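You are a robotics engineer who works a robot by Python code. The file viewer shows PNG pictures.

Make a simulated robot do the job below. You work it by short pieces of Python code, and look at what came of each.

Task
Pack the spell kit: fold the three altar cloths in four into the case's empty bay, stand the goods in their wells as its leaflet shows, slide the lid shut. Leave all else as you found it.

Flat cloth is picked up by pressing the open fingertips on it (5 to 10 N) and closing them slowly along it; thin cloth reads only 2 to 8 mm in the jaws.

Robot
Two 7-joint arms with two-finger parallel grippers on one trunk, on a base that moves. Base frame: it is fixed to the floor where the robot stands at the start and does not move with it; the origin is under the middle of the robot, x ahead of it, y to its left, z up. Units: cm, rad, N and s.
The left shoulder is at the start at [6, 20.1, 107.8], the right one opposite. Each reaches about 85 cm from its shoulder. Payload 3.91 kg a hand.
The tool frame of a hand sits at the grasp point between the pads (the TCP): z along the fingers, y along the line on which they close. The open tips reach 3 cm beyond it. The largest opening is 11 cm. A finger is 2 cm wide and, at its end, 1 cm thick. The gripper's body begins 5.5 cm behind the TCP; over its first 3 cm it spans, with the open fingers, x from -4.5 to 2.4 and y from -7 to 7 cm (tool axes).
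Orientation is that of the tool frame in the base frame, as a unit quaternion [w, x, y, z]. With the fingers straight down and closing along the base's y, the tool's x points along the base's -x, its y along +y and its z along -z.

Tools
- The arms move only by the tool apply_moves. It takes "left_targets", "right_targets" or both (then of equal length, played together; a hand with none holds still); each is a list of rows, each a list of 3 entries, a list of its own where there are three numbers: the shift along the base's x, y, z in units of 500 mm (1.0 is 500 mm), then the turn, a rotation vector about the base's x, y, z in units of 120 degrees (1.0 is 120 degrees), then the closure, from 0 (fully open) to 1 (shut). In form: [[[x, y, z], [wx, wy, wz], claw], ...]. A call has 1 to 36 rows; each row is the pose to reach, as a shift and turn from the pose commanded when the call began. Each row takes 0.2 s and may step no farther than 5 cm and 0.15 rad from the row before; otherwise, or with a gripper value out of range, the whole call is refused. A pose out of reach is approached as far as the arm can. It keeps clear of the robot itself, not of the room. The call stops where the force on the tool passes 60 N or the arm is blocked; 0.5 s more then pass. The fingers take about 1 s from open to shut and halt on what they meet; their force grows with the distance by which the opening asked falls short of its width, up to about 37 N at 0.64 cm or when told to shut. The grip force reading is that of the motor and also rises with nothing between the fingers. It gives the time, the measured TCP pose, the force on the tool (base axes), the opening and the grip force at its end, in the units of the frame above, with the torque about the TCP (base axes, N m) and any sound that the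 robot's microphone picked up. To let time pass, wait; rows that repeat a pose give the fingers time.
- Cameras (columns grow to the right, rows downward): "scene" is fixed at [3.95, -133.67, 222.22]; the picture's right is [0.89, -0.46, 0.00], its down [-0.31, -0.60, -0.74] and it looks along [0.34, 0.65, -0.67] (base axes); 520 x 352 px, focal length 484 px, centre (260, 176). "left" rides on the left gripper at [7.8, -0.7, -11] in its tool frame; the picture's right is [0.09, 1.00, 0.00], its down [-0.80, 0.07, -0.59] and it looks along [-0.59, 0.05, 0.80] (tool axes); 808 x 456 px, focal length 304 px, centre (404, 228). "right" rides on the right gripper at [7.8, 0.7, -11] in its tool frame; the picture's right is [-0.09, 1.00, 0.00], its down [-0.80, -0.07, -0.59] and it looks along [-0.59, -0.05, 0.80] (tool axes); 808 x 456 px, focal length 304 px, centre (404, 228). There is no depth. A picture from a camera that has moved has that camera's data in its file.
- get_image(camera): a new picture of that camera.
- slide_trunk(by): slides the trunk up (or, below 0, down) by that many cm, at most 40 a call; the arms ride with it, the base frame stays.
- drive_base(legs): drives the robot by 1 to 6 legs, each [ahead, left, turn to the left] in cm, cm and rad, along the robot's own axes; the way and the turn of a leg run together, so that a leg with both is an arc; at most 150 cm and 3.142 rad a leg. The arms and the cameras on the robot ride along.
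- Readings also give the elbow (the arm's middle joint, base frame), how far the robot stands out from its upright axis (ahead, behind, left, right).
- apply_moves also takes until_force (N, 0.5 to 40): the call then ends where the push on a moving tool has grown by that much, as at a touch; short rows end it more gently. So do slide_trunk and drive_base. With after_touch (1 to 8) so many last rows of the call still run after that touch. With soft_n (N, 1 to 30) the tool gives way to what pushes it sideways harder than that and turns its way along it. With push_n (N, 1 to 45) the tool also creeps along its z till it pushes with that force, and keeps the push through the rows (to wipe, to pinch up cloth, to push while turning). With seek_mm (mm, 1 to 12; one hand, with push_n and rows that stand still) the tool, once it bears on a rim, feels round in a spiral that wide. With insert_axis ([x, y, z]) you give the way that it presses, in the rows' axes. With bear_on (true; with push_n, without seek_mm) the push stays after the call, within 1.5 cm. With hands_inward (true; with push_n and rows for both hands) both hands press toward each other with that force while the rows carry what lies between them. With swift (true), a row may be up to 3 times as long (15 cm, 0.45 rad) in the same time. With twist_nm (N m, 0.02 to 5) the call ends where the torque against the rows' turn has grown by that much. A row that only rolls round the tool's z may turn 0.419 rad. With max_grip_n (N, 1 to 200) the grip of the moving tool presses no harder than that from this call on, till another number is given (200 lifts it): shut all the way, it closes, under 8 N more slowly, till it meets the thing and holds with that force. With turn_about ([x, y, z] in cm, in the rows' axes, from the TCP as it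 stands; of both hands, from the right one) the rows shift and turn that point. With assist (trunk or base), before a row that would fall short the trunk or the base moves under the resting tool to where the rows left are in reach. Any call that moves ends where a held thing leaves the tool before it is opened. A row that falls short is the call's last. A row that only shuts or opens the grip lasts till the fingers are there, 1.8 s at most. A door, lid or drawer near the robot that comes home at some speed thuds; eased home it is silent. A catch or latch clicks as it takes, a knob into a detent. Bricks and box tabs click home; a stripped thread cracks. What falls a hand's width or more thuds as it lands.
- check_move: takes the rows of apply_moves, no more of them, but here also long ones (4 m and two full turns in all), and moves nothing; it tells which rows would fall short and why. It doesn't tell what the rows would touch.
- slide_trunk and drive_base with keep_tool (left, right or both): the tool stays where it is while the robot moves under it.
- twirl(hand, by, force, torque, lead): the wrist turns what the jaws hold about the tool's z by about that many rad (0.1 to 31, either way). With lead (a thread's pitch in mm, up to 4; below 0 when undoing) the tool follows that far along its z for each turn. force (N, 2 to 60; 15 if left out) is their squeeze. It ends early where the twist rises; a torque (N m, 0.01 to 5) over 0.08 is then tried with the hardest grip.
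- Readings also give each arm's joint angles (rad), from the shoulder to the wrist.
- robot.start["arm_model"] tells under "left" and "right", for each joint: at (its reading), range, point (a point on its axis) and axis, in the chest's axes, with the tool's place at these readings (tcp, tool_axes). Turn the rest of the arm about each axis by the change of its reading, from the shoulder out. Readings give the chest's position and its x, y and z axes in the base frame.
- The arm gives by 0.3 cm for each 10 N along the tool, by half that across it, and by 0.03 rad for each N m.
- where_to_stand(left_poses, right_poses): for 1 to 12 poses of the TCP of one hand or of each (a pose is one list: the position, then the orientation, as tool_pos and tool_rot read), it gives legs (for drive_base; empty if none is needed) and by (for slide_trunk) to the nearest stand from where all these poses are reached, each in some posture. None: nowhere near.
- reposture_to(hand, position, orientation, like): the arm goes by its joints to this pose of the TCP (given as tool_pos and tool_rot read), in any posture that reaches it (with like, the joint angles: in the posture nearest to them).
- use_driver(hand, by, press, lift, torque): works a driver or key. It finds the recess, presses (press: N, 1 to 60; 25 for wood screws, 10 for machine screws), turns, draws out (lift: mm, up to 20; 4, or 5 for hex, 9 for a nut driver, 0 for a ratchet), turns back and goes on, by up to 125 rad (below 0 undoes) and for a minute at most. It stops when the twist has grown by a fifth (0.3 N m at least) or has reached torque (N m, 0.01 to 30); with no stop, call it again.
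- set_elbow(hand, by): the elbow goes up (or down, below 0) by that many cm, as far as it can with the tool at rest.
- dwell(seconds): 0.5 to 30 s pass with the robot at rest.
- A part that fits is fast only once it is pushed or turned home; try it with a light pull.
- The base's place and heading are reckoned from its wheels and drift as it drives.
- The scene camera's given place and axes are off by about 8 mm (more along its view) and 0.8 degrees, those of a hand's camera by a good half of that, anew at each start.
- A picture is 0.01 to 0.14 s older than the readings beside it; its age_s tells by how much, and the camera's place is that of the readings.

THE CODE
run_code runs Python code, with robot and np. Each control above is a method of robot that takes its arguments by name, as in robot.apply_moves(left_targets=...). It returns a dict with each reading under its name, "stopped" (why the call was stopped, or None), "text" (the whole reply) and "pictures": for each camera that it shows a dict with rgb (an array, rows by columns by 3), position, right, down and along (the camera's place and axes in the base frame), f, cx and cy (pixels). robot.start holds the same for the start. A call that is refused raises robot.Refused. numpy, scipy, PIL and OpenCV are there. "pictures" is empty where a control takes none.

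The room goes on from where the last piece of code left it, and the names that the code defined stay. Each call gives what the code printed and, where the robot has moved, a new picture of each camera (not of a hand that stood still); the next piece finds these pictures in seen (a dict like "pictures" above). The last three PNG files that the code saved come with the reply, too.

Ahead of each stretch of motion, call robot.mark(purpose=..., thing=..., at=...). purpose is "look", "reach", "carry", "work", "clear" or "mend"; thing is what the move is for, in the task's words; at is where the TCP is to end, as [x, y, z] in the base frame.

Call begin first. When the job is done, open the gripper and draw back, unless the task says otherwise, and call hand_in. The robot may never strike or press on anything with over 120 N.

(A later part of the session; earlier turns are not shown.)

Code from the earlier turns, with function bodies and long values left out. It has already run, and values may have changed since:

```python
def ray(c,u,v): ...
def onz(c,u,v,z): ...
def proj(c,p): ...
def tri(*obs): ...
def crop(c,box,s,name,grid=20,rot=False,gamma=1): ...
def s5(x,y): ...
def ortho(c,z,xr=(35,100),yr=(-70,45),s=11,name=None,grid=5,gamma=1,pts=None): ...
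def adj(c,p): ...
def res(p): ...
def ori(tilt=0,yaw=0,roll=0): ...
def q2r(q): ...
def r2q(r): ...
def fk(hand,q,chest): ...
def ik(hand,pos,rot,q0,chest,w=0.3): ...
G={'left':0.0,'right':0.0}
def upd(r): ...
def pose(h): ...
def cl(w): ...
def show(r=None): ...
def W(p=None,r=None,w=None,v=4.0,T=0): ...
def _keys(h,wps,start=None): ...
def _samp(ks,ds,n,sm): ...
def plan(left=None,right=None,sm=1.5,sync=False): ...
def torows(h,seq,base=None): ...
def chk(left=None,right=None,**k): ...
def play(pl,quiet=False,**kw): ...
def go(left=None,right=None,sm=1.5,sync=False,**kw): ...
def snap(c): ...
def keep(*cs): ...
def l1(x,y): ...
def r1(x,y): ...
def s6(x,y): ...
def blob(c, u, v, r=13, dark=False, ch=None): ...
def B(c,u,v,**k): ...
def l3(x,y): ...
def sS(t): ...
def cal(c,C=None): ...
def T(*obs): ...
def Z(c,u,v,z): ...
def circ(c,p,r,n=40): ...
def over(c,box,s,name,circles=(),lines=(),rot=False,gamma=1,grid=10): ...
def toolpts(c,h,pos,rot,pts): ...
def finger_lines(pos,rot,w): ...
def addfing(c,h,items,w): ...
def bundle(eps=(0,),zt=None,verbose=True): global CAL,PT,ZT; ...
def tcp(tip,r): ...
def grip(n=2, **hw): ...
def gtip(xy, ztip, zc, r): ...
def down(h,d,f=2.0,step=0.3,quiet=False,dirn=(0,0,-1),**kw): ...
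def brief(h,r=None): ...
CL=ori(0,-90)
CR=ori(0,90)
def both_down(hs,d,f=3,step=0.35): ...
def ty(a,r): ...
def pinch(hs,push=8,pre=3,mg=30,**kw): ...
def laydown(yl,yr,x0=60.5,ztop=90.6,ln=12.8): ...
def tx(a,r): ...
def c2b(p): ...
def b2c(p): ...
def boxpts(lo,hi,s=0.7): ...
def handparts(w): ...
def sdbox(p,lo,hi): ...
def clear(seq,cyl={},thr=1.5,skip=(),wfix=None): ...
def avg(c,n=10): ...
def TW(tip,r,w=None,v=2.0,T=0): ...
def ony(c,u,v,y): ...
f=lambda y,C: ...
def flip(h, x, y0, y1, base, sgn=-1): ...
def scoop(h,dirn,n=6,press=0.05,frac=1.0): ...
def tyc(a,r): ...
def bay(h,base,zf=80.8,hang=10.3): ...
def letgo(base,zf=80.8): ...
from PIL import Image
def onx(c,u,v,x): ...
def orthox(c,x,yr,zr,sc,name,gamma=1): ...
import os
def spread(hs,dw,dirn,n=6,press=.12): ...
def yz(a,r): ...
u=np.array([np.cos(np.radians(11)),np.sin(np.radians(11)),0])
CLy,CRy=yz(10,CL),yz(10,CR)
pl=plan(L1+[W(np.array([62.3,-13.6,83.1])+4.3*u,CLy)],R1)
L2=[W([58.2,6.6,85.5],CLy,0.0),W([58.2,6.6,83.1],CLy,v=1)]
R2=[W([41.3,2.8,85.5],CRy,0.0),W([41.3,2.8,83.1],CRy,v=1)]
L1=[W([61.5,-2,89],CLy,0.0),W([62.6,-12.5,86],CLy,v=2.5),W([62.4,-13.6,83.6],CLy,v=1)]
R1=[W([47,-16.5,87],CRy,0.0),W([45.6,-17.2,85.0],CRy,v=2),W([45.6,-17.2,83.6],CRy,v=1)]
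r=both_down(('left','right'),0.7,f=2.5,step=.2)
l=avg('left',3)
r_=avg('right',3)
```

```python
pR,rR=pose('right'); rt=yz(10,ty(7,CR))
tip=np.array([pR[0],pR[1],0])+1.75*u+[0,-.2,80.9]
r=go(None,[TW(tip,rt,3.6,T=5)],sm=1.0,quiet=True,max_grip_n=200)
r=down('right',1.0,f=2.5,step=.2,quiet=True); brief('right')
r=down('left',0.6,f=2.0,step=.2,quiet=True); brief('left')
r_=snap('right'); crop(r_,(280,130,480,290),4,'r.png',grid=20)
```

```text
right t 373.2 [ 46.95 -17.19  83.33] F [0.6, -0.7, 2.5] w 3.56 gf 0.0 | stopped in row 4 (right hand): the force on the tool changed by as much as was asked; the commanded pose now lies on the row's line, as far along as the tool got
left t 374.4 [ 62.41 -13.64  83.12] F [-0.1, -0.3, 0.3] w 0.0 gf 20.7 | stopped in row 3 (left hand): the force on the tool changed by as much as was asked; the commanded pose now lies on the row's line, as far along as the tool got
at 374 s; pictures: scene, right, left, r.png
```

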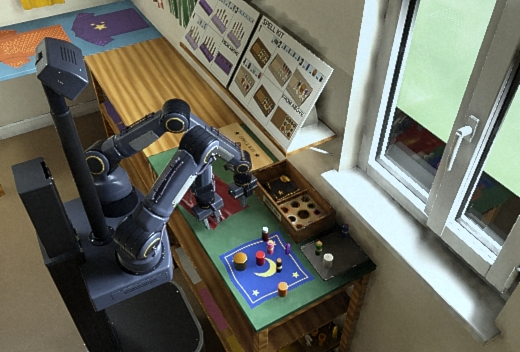

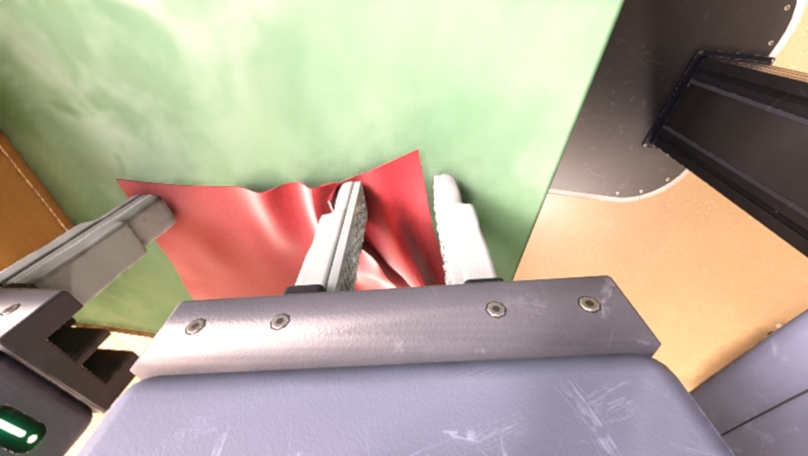

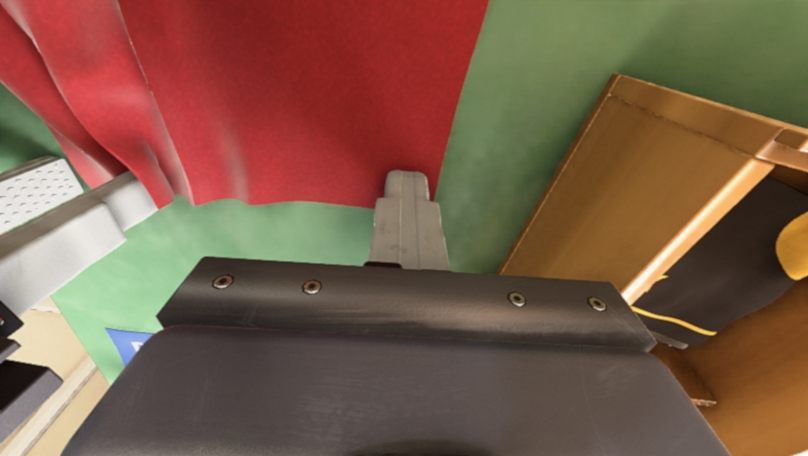

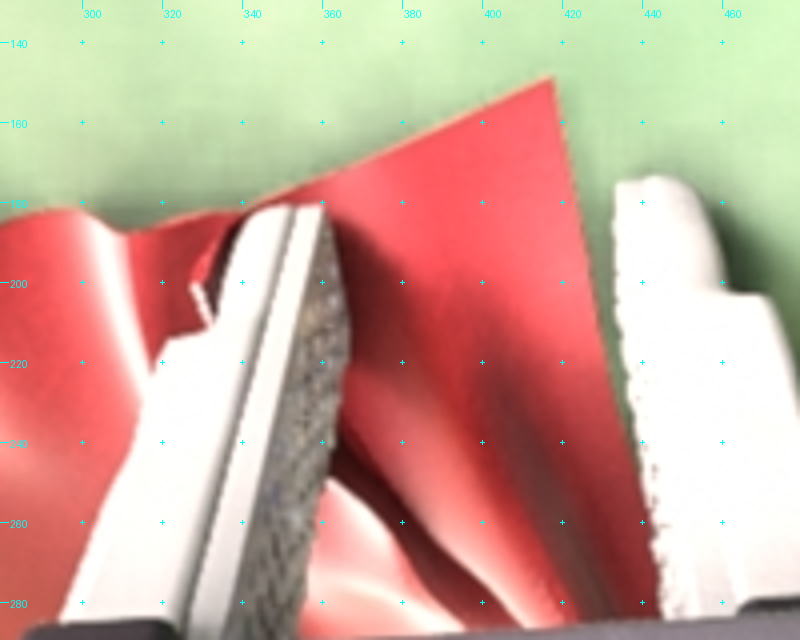

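```python
pR,rR=pose('right'); rt=yz(10,ty(-2,CR))
r=go(None,[W(pR+[0,0,.7],rR,v=1),W([45.4,-17.7,83.9],rt,v=1)],sm=1.0,quiet=True)
r=down('right',1.1,f=3.5,step=.2,quiet=True); brief('right')
r_=snap('right'); crop(r_,(280,130,480,290),4,'r.png',grid=20)
```

```text
right t 377.2 [ 45.45 -17.73  83.27] F [-0.6, -0.5, 2.6] w 3.56 gf 0.0 | stopped in row 5 (right hand): the force on the tool changed by as much as was asked; the commanded pose now lies on the row's line, as far along as the tool got
at 377 s; pictures: scene, right, r.png
```

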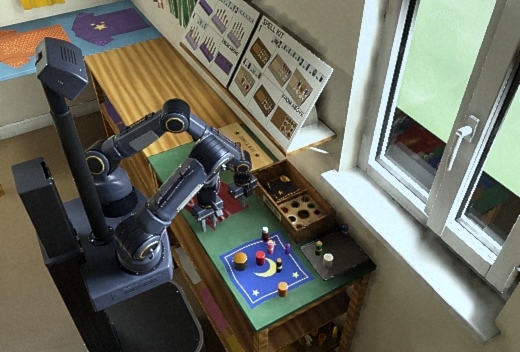

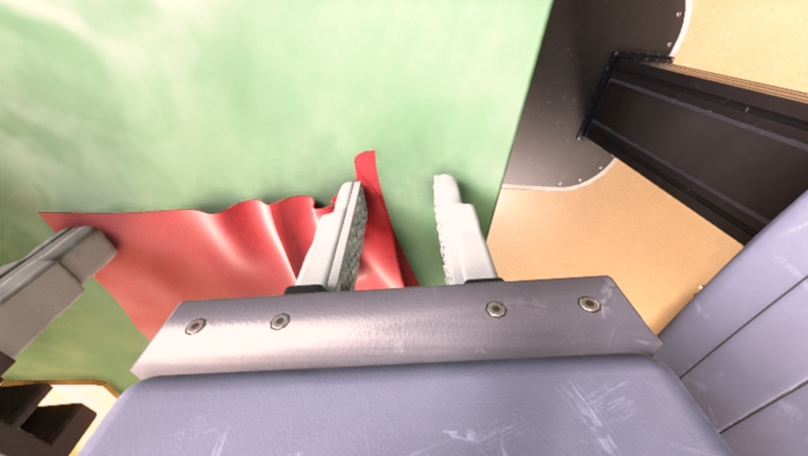

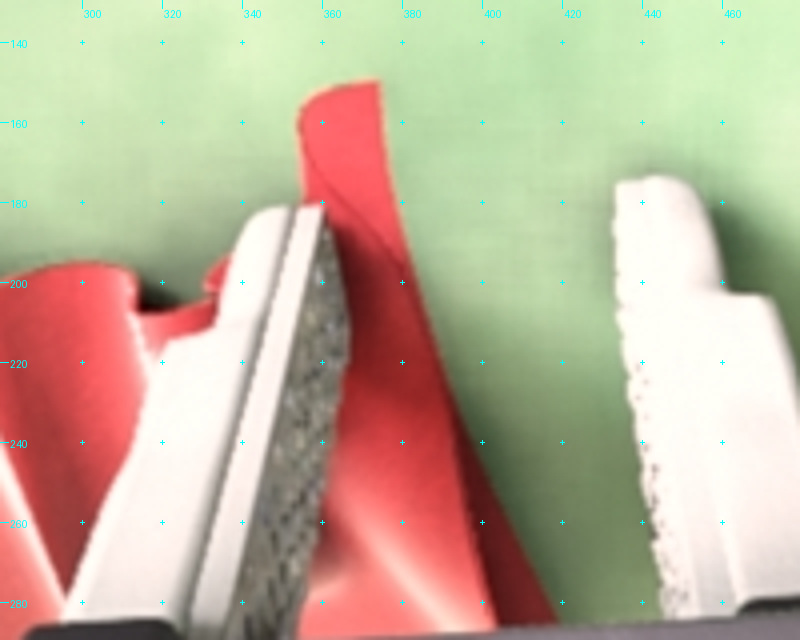

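```python
pR,rR=pose('right')
r=go(None,[W(pR+[0,0,3.0],rR,v=1.2)],sm=1.0,quiet=True); brief('right')
r_=avg('right',3); l=avg('left',3)
a=ortho(cal(l),80.1,(40,68),(-24,-2),28,'a.png',grid=2)
b=ortho(cal(r_),80.1,(40,68),(-24,-2),28,'b.png',grid=2)
Image.fromarray(np.hstack([np.array(Image.open(n)) for n in('a.png','b.png')])).save('ab.png'); os.remove('a.png'); os.remove('b.png')
crop(r_,(280,100,480,260),4,'r.png',grid=20)
```

```text
right t 378.9 [ 45.39 -17.63  86.28] F [-0.1, 0.0, -0.1] w 3.56 gf 0.1 | None
at 379 s; pictures: scene, right, ab.png, r.png
```

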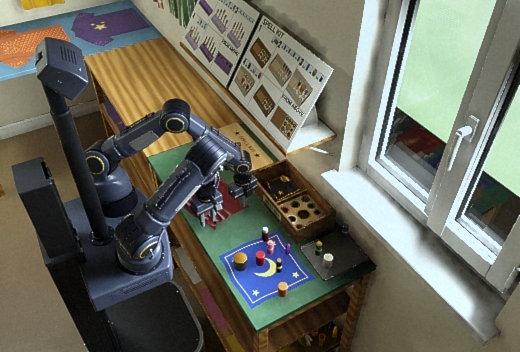

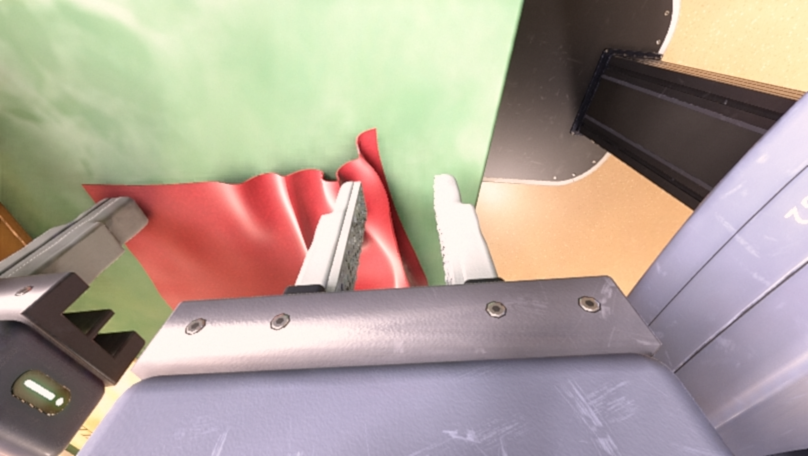

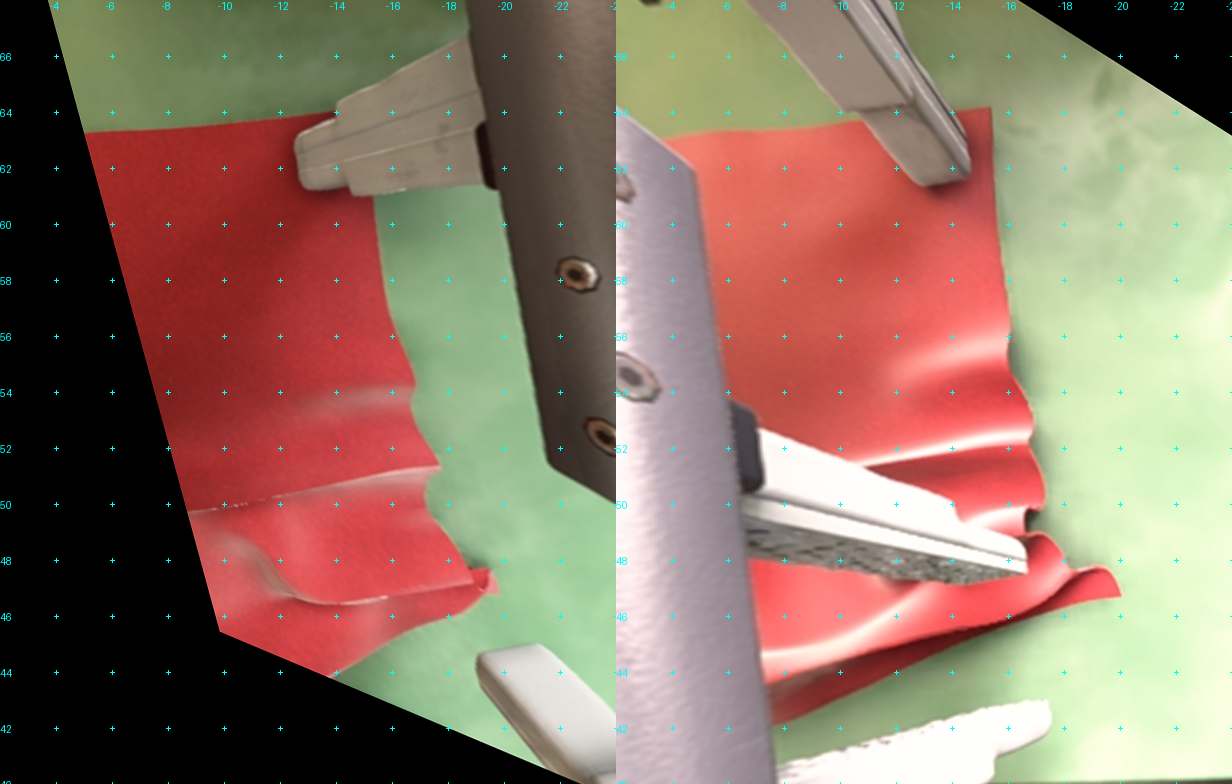

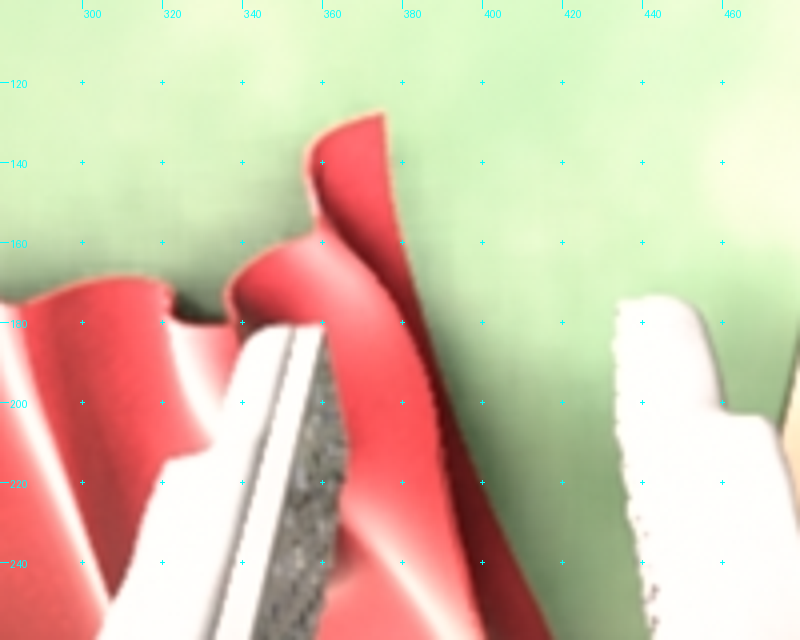

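```python
rt=yz(10,ty(-2,CR))
r=go(None,[W([44.85,-20.2,85.8],rt,v=1.5),W([44.85,-20.2,83.7],rt,v=.9)],sm=1.0,quiet=True)
r=down('right',.8,f=2.5,step=.2,quiet=True); brief('right')
r_=snap('right'); crop(r_,(280,130,480,290),4,'r.png',grid=20)
```

```text
right t 381.7 [ 44.93 -20.17  83.29] F [-0.2, -0.4, 0.3] w 3.56 gf 0.0 | stopped in row 4 (right hand): the force on the tool changed by as much as was asked; the commanded pose now lies on the row's line, as far along as the tool got
at 382 s; pictures: scene, right, r.png
```

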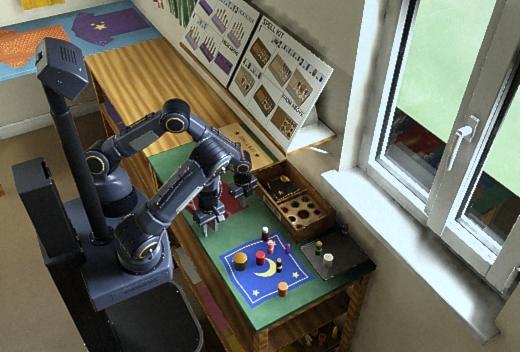

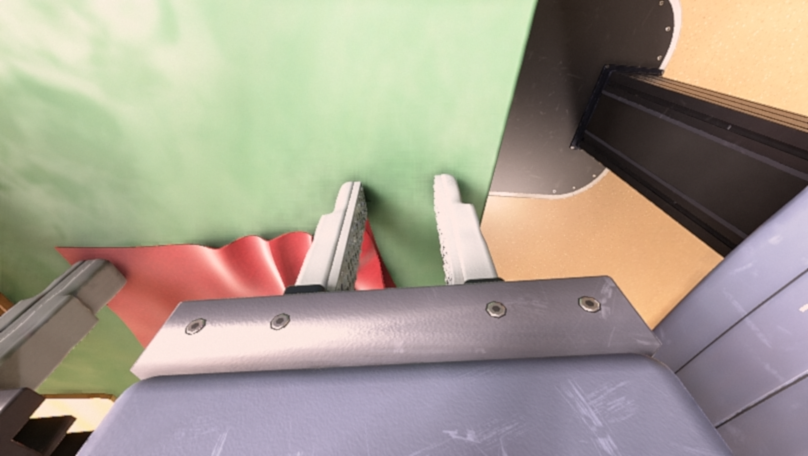

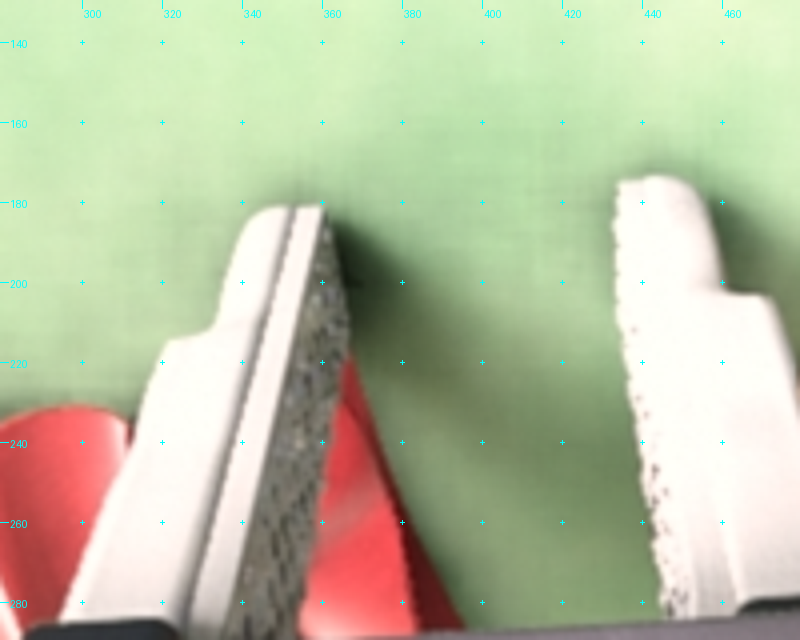

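```python
def drag(ds,n=8,push=3,pre=2):
    pl={}
    for h,d in ds.items():
        p,r=pose(h); pl[h]=[(p,r,G[h])]*pre+[(p+np.array(d)*(i+1)/n,r,G[h]) for i in range(n)]
    return play(pl,push_n=push,quiet=True)
r=drag({'left':3.6*u,'right':-3.0*u},push=3); brief('left'); brief('right')
r_=snap('right'); l=snap('left')
a=ortho(cal(l),80.1,(38,70),(-24,-2),24,'a.png',grid=2)
b=ortho(cal(r_),80.1,(38,70),(-24,-2),24,'b.png',grid=2)
Image.fromarray(np.hstack([np.array(Image.open(n)) for n in('a.png','b.png')])).save('ab.png'); os.remove('a.png'); os.remove('b.png')
```

```text
left t 384.2 [ 65.93 -12.96  83.1 ] F [-2.3, -0.4, 2.9] w 0.0 gf 20.9 | None
right t 384.2 [ 41.99 -20.75  83.2 ] F [1.0, -0.1, 1.5] w 3.6 gf 0.8 | None
at 384 s; pictures: scene, right, left, ab.png
```

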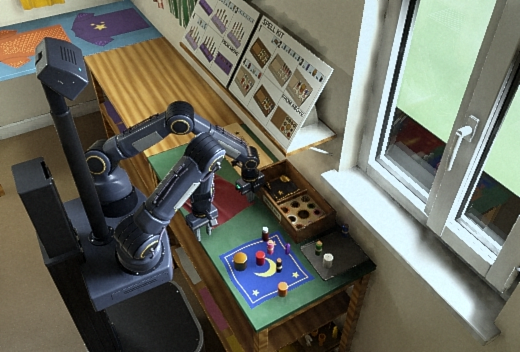

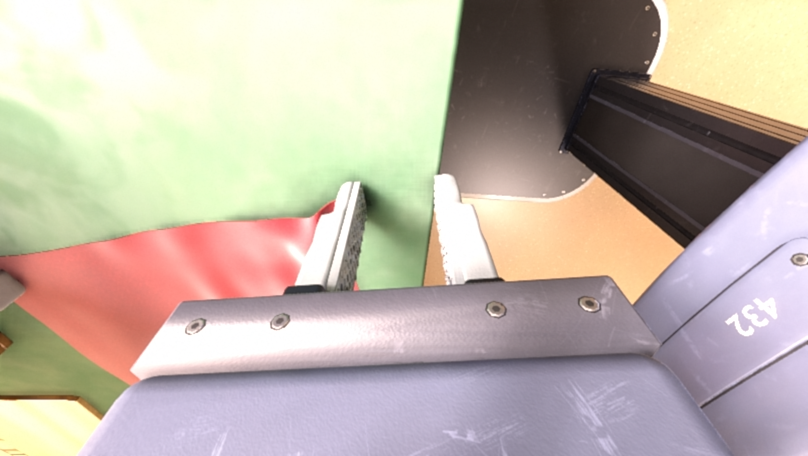

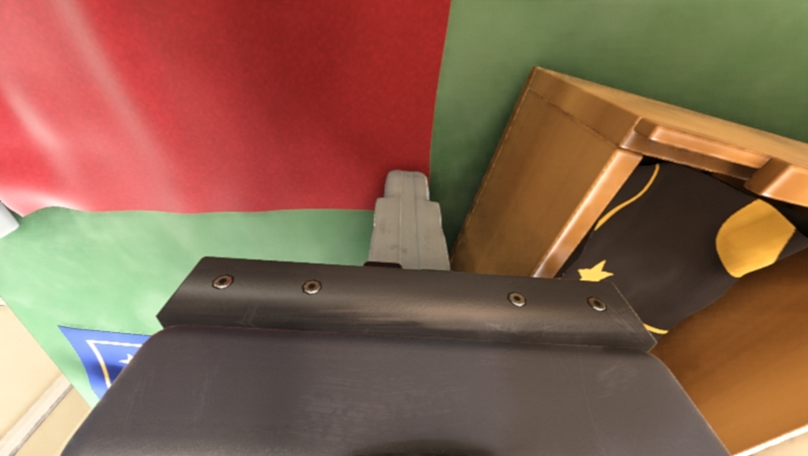

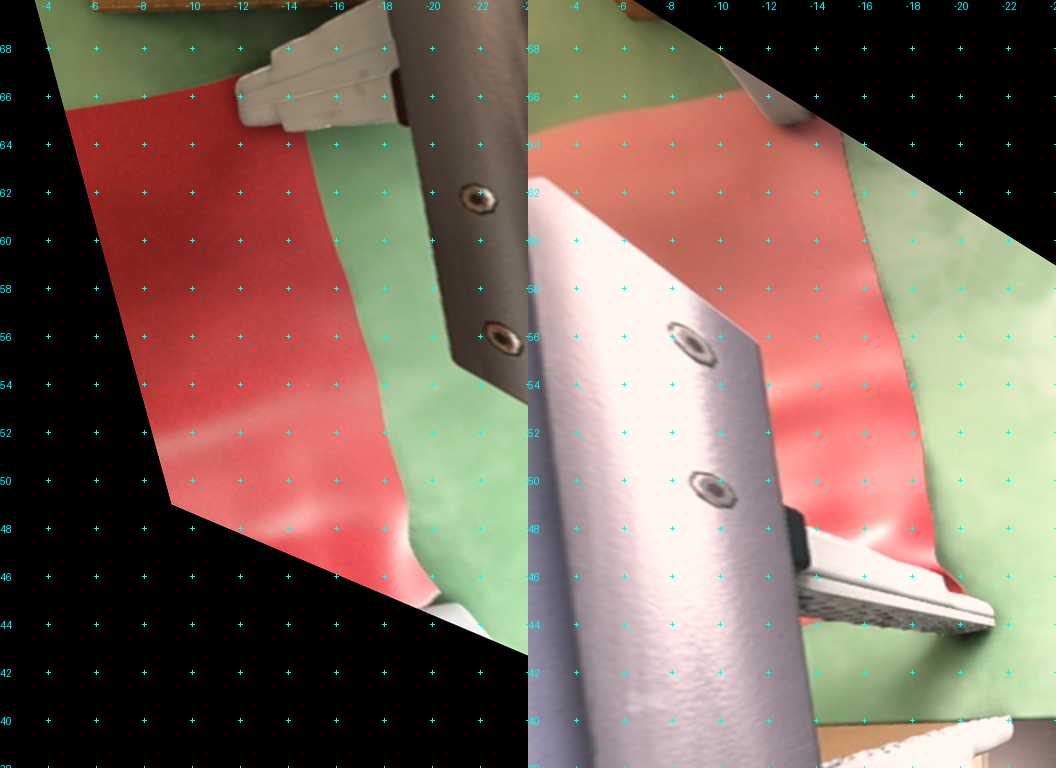

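```python
pL,rL=pose('left'); pR,rR=pose('right')
L2=[W(pL+[-.3,0,4],rL,v=1.3),W([62,-2,89],CLy),W([58.6,6.8,87],CLy,v=2.5)]
R2=[W(pR+[0,0,4],rR,v=1.3),W([40,-8,88],rt),W([38.2,3.0,87],rt,v=2.5)]
chk(left=L2,right=R2+[W([38.2,3.0,83],rt)])
pl=plan(L2,R2,sync=True); print(clear(pl['left'],skip=('table',)))
```

```text
14 rows: every row is in reach
{}
at 384 s; pictures: scene
```

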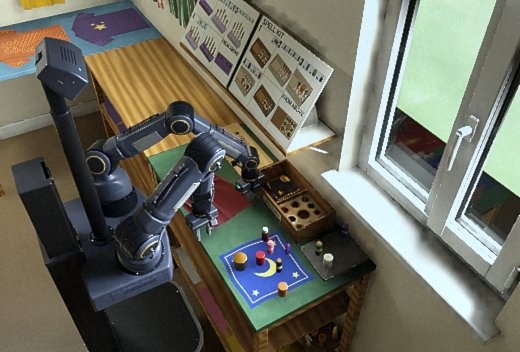

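```python
robot.mark(purpose='mend',thing='red altar cloth: draw the left side taut',at=[61.5,7.4,83.1])
r=go(L2,R2,sync=True)
r_=avg('right',3); l=avg('left',3)
a=ortho(cal(l),80.1,(35,72),(-24,14),20,'a.png')
b=ortho(cal(r_),80.1,(35,72),(-24,14),20,'b.png')
Image.fromarray(np.hstack([np.array(Image.open(n)) for n in('a.png','b.png')])).save('ab.png'); os.remove('a.png'); os.remove('b.png')
```

```text
t 387.9 stopped: None
  left [58.6   6.88 86.87] z [ 0.  0. -1.] y [0.98 0.17 0.  ] F [-0.2, 0.2, 0.1] w 0.0 gf 20.6 q [-0.36  0.81 -0.48  1.76 -0.02  0.63 -1.37] elb [40.0, 7.3, 132.7]
  right [38.15  2.96 86.93] z [-0.04 -0.01 -1.  ] y [-0.98 -0.17  0.04] F [-0.1, -0.1, 0.1] w 3.56 gf 0.0 q [-0.73  1.1   0.35  1.74 -0.7   0.81 -0.18] elb [39.5, -19.3, 129.3]
  > left joints allow a turn about the tool's z of: [2.269, -2.443]
  > right joints allow a turn about the tool's z of: [4.363, -3.142]
  > robot x, y, heading: [11.27, -13.14, 0.006]
  > chest position: [11.24, -12.68, 107.94]
  > stops so far: 1
at 388 s; pictures: scene, right, left, ab.png
```

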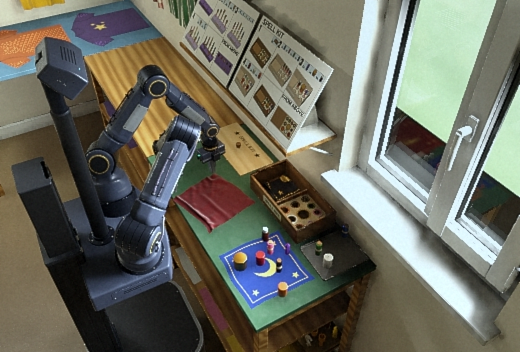

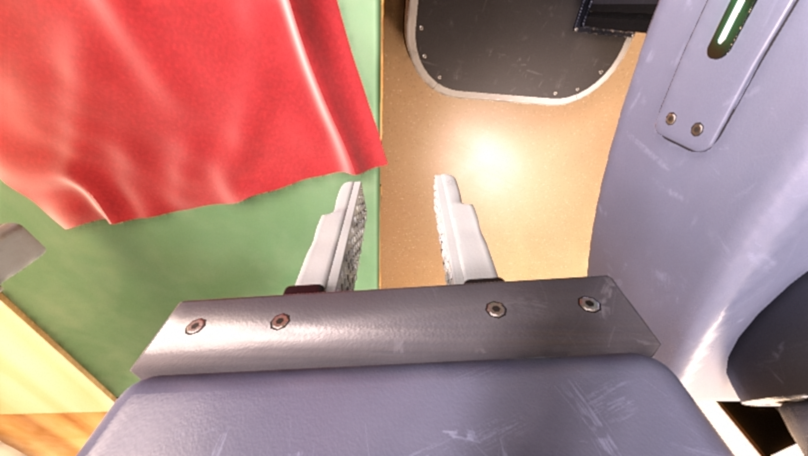

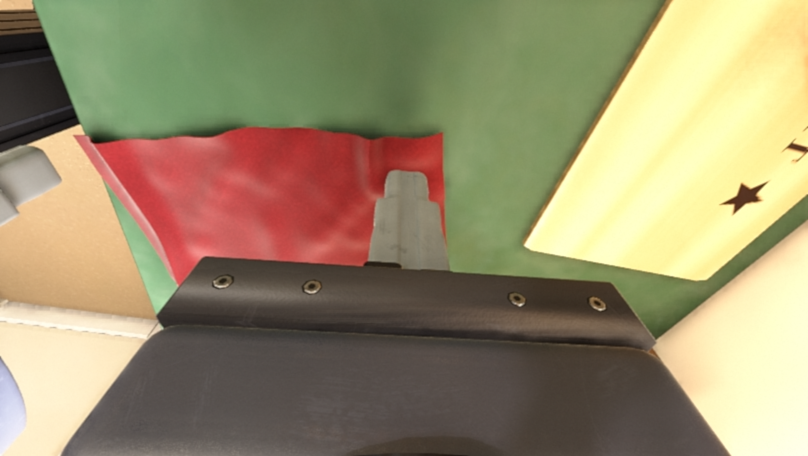

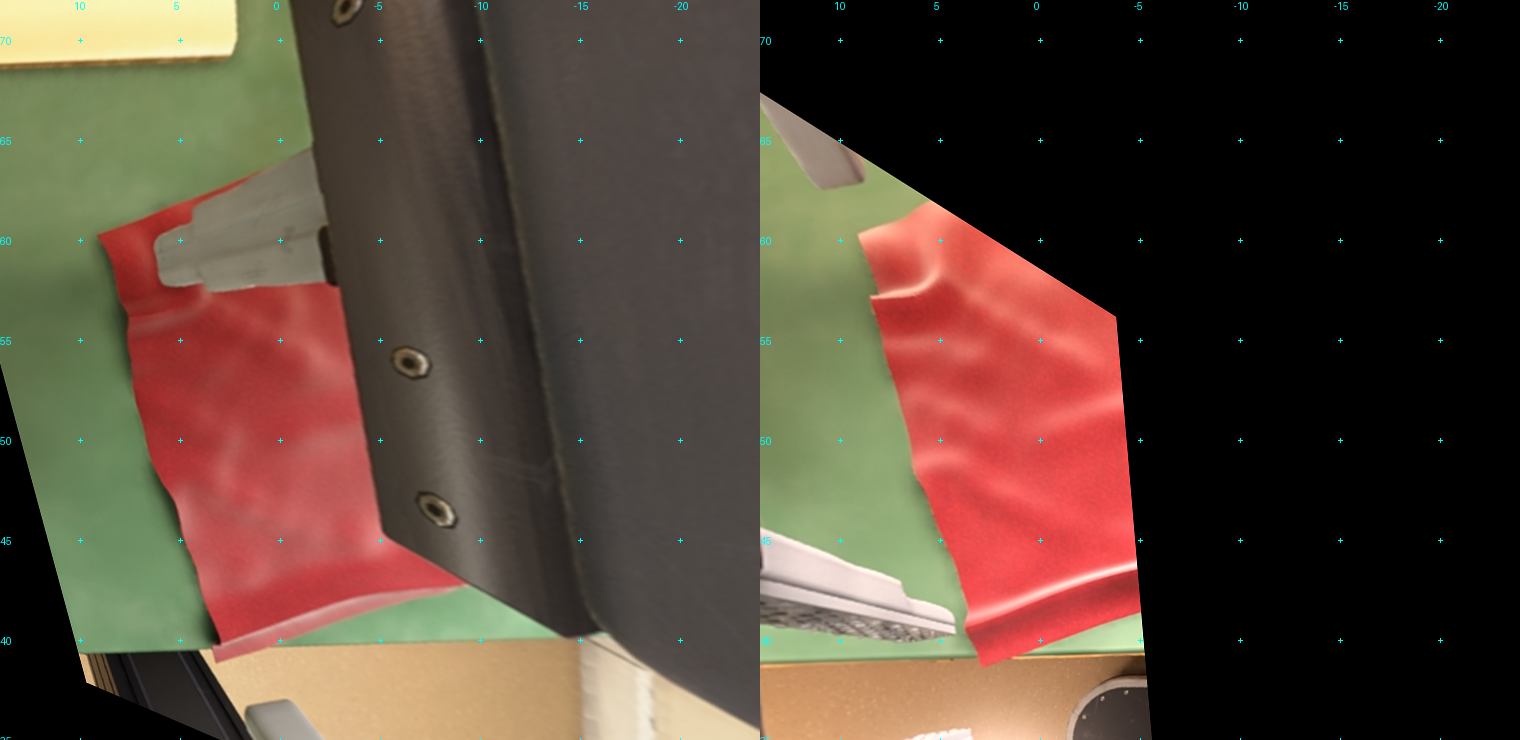

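```python
u=np.array([np.cos(np.radians(16)),np.sin(np.radians(16)),0])
r=go([W([59.9,7.7,85.5],CLy,v=1.5),W([59.9,7.7,83.6],CLy,v=.9)],[W([37.65,0.9,85.5],rt,v=1.5),W([37.65,0.9,83.6],rt,v=.9)],sm=1.0,sync=True,quiet=True)
r=both_down(('left','right'),.7,f=2.5,step=.2); brief('left');brief('right')
r=drag({'left':2.8*u,'right':0*u},n=6,push=3.5,pre=3); brief('left'); brief('right')
r_=snap('right'); l=snap('left')
a=ortho(cal(l),80.1,(35,72),(-12,14),20,'a.png')
b=ortho(cal(r_),80.1,(35,72),(-12,14),20,'b.png')
Image.fromarray(np.hstack([np.array(Image.open(n)) for n in('a.png','b.png')])).save('ab.png'); os.remove('a.png'); os.remove('b.png')
```

```text
left t 390.6 [59.94  7.68 83.22] F [-0.1, 0.0, 0.0] w 0.0 gf 20.5 | stopped in row 4 (right hand): the force on the tool changed by as much as was asked; the commanded pose now lies on the row's line, as far along as the tool got
right t 390.6 [37.61  0.86 83.22] F [0.3, -0.7, 1.6] w 3.56 gf 0.0 | stopped in row 4 (right hand): the force on the tool changed by as much as was asked; the commanded pose now lies on the row's line, as far along as the tool got
left t 392.9 [62.49  8.45 83.1 ] F [-2.1, -0.6, 3.0] w 0.0 gf 21.0 | None
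right t 392.9 [37.6   0.85 83.2 ] F [0.5, -1.4, 4.7] w 3.56 gf 0.1 | None
at 393 s; pictures: scene, right, left, ab.png
```

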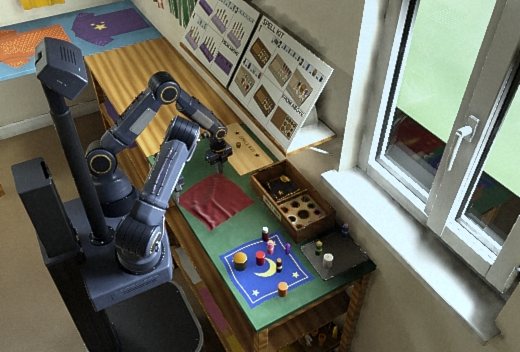

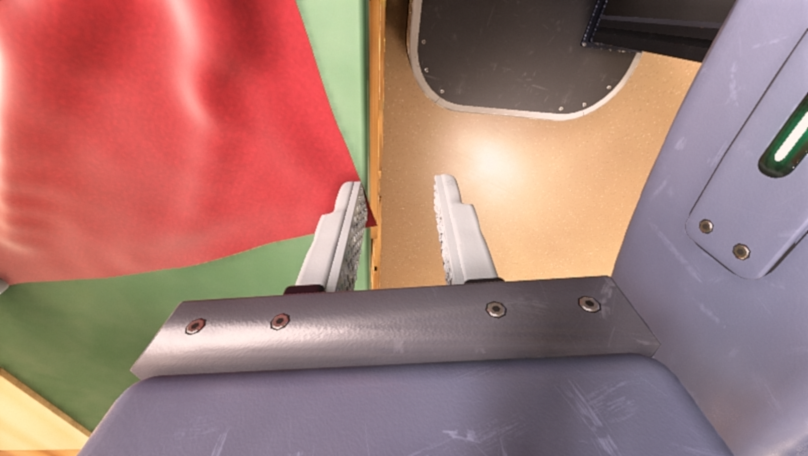

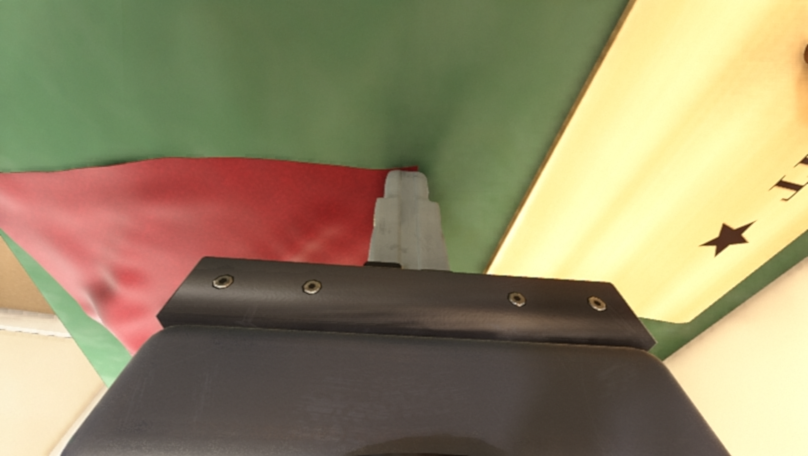

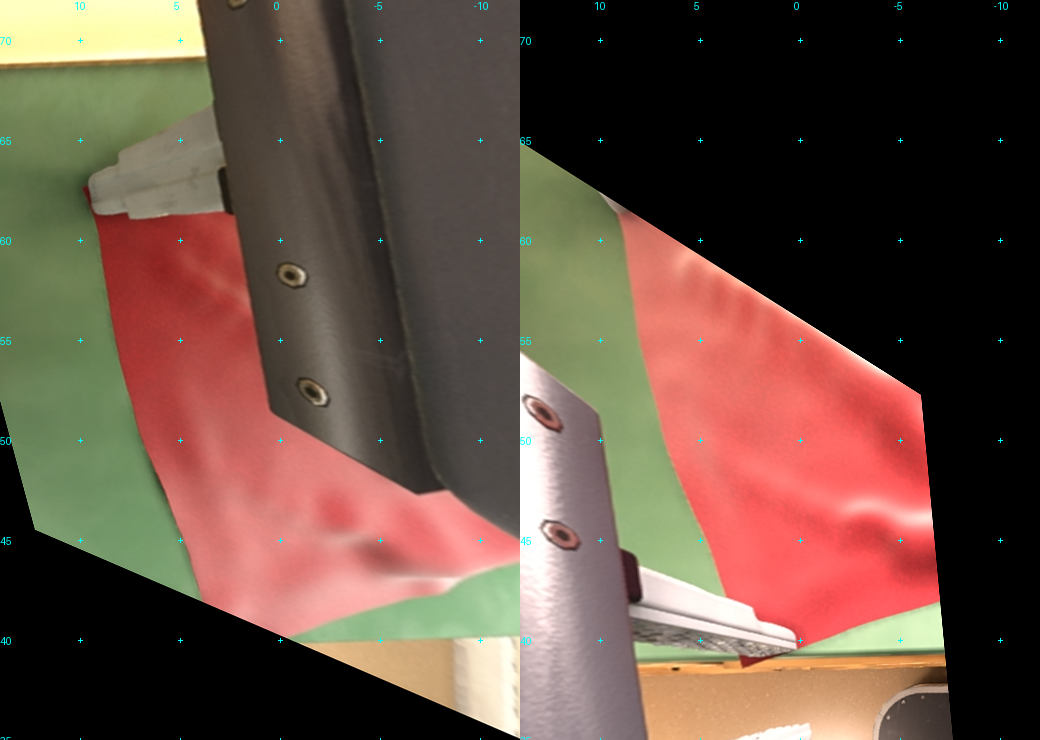

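```python
robot.mark(purpose='reach',thing='red altar cloth: mid-line',at=[51.55,2.3,83.1])
pL,rL=pose('left'); pR,rR=pose('right')
CLy,CRy=yz(13,CL),yz(13,CR)
L2=[W(pL+[0,0,3.5],rL,v=1.3),W([59,6,89],CLy,4.2),W([51.55,2.3,89],CLy,4.2,v=2.5)]
R2=[W(pR+[0,0,3.5],rR,v=1.3),W([42,-11,89],CRy,4.2),W([54.9,-13.4,89],CRy,4.2,v=3)]
r=go(L2,R2,sync=True,max_grip_n=200)
r_=avg('right',3); l=avg('left',3)
a=ortho(cal(l),80.1,(35,72),(-24,14),20,'a.png')
b=ortho(cal(r_),80.1,(35,72),(-24,14),20,'b.png')
Image.fromarray(np.hstack([np.array(Image.open(n)) for n in('a.png','b.png')])).save('ab.png'); os.remove('a.png'); os.remove('b.png')
```

```text
t 396.4 stopped: None
  left [51.67  2.33 88.87] z [ 0. -0. -1.] y [0.97 0.22 0.  ] F [-0.1, 0.0, -0.4] w 4.06 gf 0.0 q [-0.57  0.7  -0.52  2.02 -0.03  0.54 -1.18] elb [35.5, 5.1, 136.2]
  right [ 54.95 -13.42  88.91] z [-0.01  0.   -1.  ] y [-0.98 -0.22  0.01] F [-0.2, -0.1, 0.1] w 4.09 gf 0.2 q [-0.24  0.91  0.3   1.72 -0.74  0.87 -0.75] elb [42.9, -34.0, 129.7]
  > left joints allow a turn about the tool's z of: [2.618, -5.236]
  > right joints allow a turn about the tool's z of: [5.061, -2.443]
  > robot x, y, heading: [11.27, -13.14, 0.006]
  > chest position: [11.25, -12.75, 107.93]
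  > stops so far: 1
at 396 s; pictures: scene, right, left, ab.png
```

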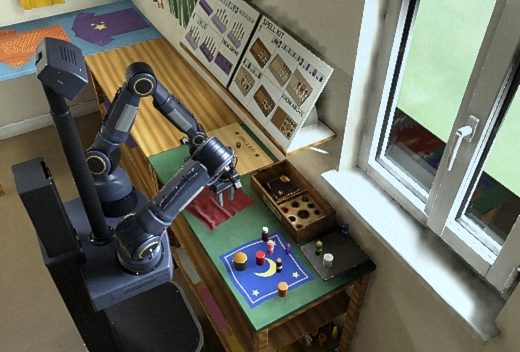

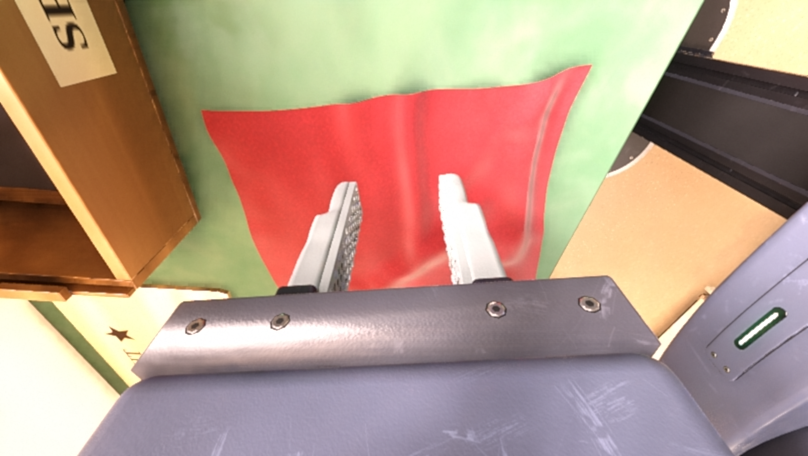

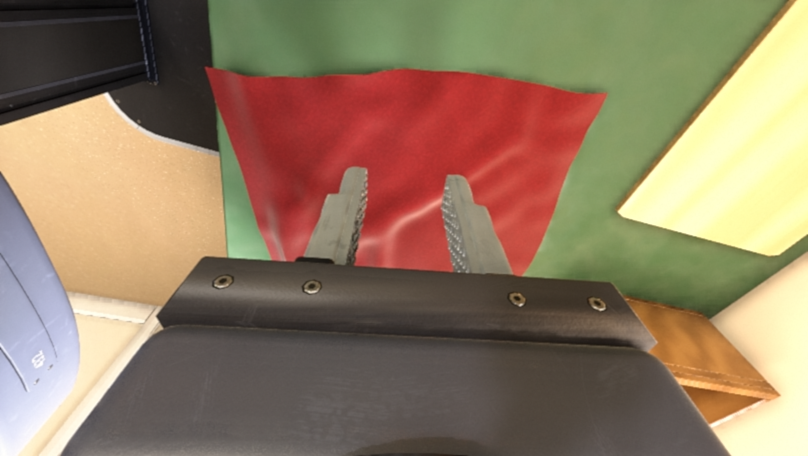

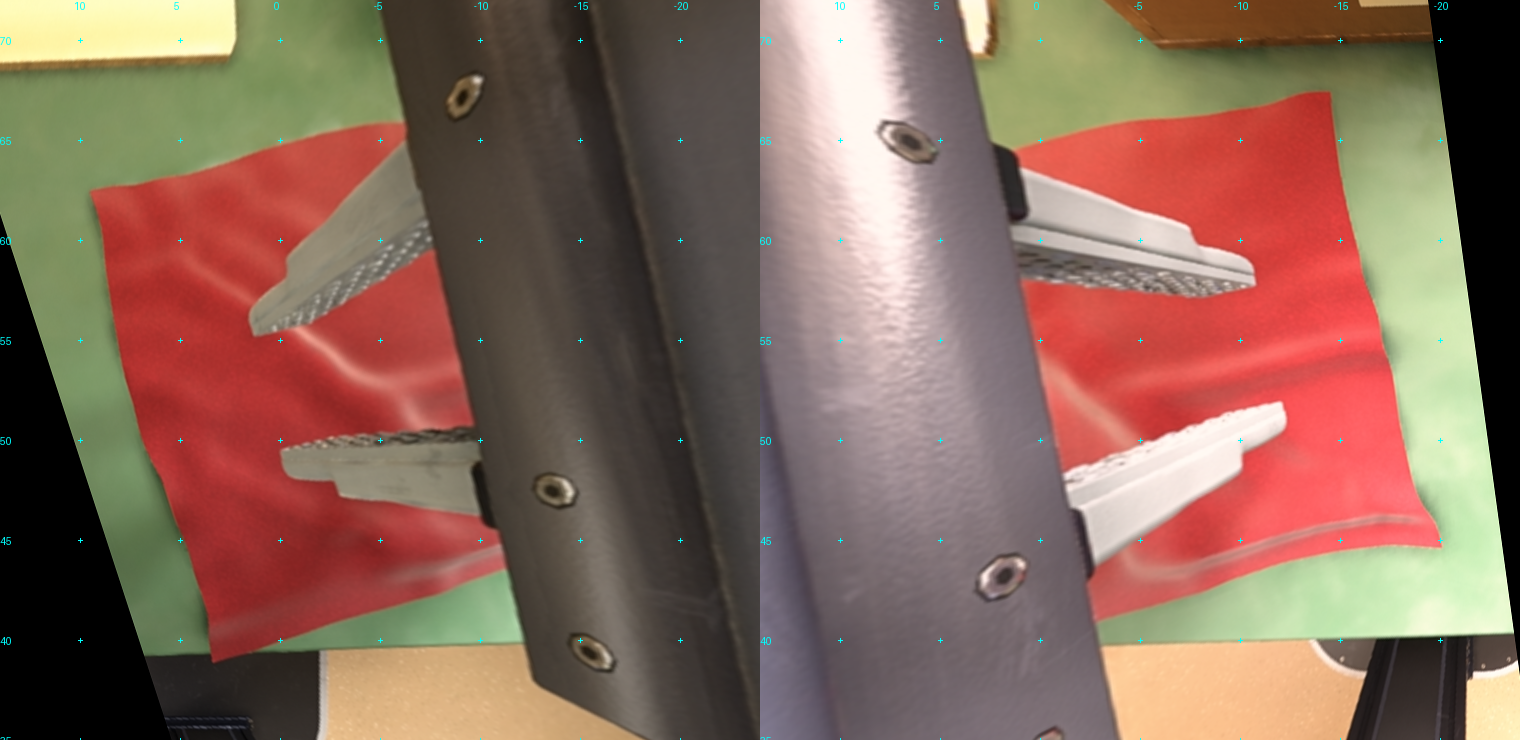

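```python
r=go([W([51.55,2.5,84.4],CLy,v=1.6)],[W([54.95,-13.45,84.4],CRy,v=1.6)],sync=True,quiet=True)
r=both_down(('left','right'),1.8); brief('left');brief('right')
robot.mark(purpose='work',thing='red altar cloth: pinch up the mid-line',at=[51.55,2.5,83.1])
r=pinch(('left','right'),push=8)
```

```text
left t 399.6 [51.47  2.49 83.12] F [0.2, -0.2, 0.1] w 4.06 gf 0.1 | stopped in row 6 (right hand): the force on the tool changed by as much as was asked; the commanded pose now lies on the row's line, as far along as the tool got
right t 399.6 [ 54.88 -13.31  83.12] F [-1.0, 1.0, 2.8] w 4.09 gf 0.1 | stopped in row 6 (right hand): the force on the tool changed by as much as was asked; the commanded pose now lies on the row's line, as far along as the tool got
t 402.1 stopped: None
  left [51.51  2.46 83.09] z [ 0. -0. -1.] y [ 0.97  0.22 -0.  ] F [0.0, -0.9, 7.4] w 0.19 gf 33.6 q [-0.46  0.86 -0.46  2.01 -0.01  0.38 -1.2 ] elb [39.9, 4.3, 132.6]
  right [ 54.77 -13.37  83.11] z [-0. -0. -1.] y [-0.97 -0.23  0.  ] F [-5.2, -0.1, 8.6] w 0.15 gf 37.4 q [-0.25  1.03  0.23  1.71 -0.82  0.74 -0.71] elb [45.1, -32.0, 126.7]
  > left joints allow a turn about the tool's z of: [2.793, -5.236]
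  > right joints allow a turn about the tool's z of: [5.061, -2.443]
  > robot x, y, heading: [11.27, -13.14, 0.006]
  > chest position: [11.14, -12.77, 107.93]
  > stops so far: 1
at 402 s; pictures: scene, right, left
```

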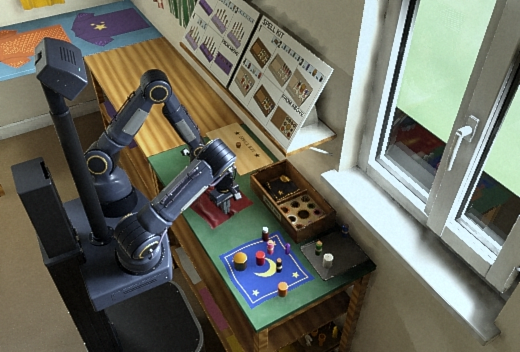

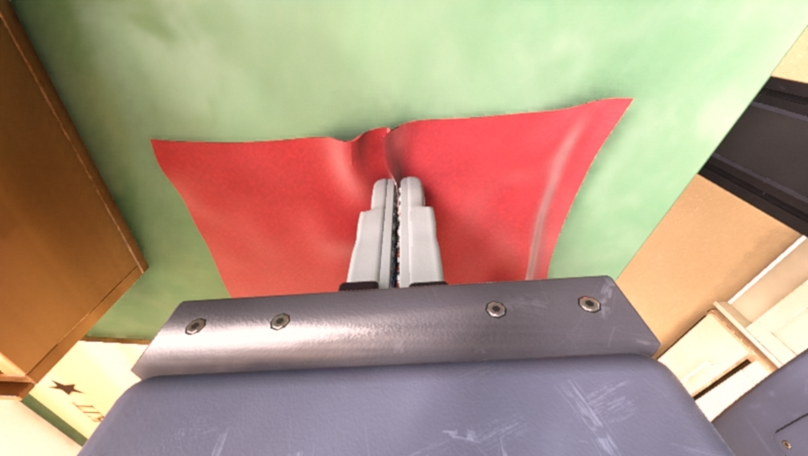

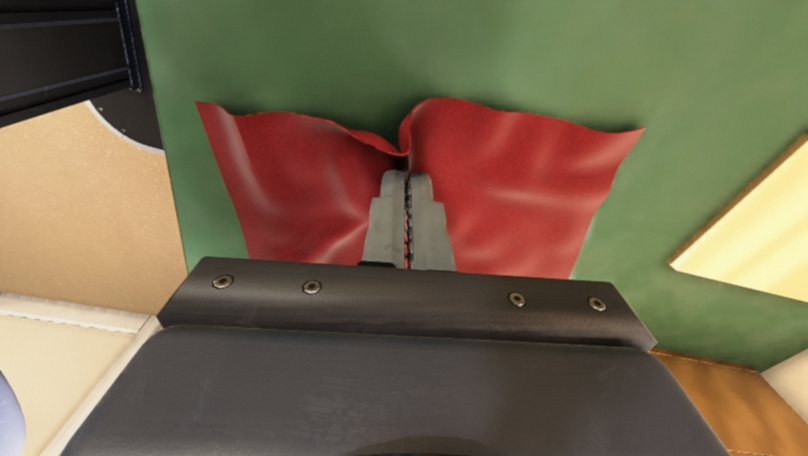

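```python
yl,yr=2.6,-13.6
robot.mark(purpose='work',thing='red altar cloth: first fold',at=[60.5,yl,95.8])
L=[W([51.6,2.5,86],CLy,v=1.3),W([54,2.6,92],yz(8,CL),v=1.8),W([60.5,yl,95.8],CL,v=1.8)]
Rr=[W([54.85,-13.4,86],CRy,v=1.3),W([56.2,-13.45,92],yz(8,CR),v=1.8),W([60.5,yr,95.8],CR,v=1.8)]
r=go(L,Rr,sync=True)
s=avg('scene',6); crop(s,(180,150,280,240),9,'s.png',gamma=.7)
```

```text
t 404.9 stopped: None
  left [60.58  2.58 95.52] z [-0.01  0.   -1.  ] y [ 1.    0.   -0.01] F [0.0, -0.2, 0.3] w 0.19 gf 33.6 q [-0.48  0.7  -0.45  1.64 -0.08  0.9  -1.39] elb [36.4, 6.7, 135.7]
  right [ 60.64 -13.54  95.56] z [ 0.  0. -1.] y [-1.  0. -0.] F [0.1, 0.2, -0.3] w 0.15 gf 37.0 q [-0.26  0.87  0.3   1.48 -0.62  1.08 -0.72] elb [41.9, -34.2, 130.8]
  > left joints allow a turn about the tool's z of: [2.094, -5.236]
  > right joints allow a turn about the tool's z of: [4.887, -2.443]
  > robot x, y, heading: [11.27, -13.14, 0.006]
  > chest position: [11.28, -12.74, 107.95]
  > stops so far: 1
at 405 s; pictures: scene, right, left, s.png
```

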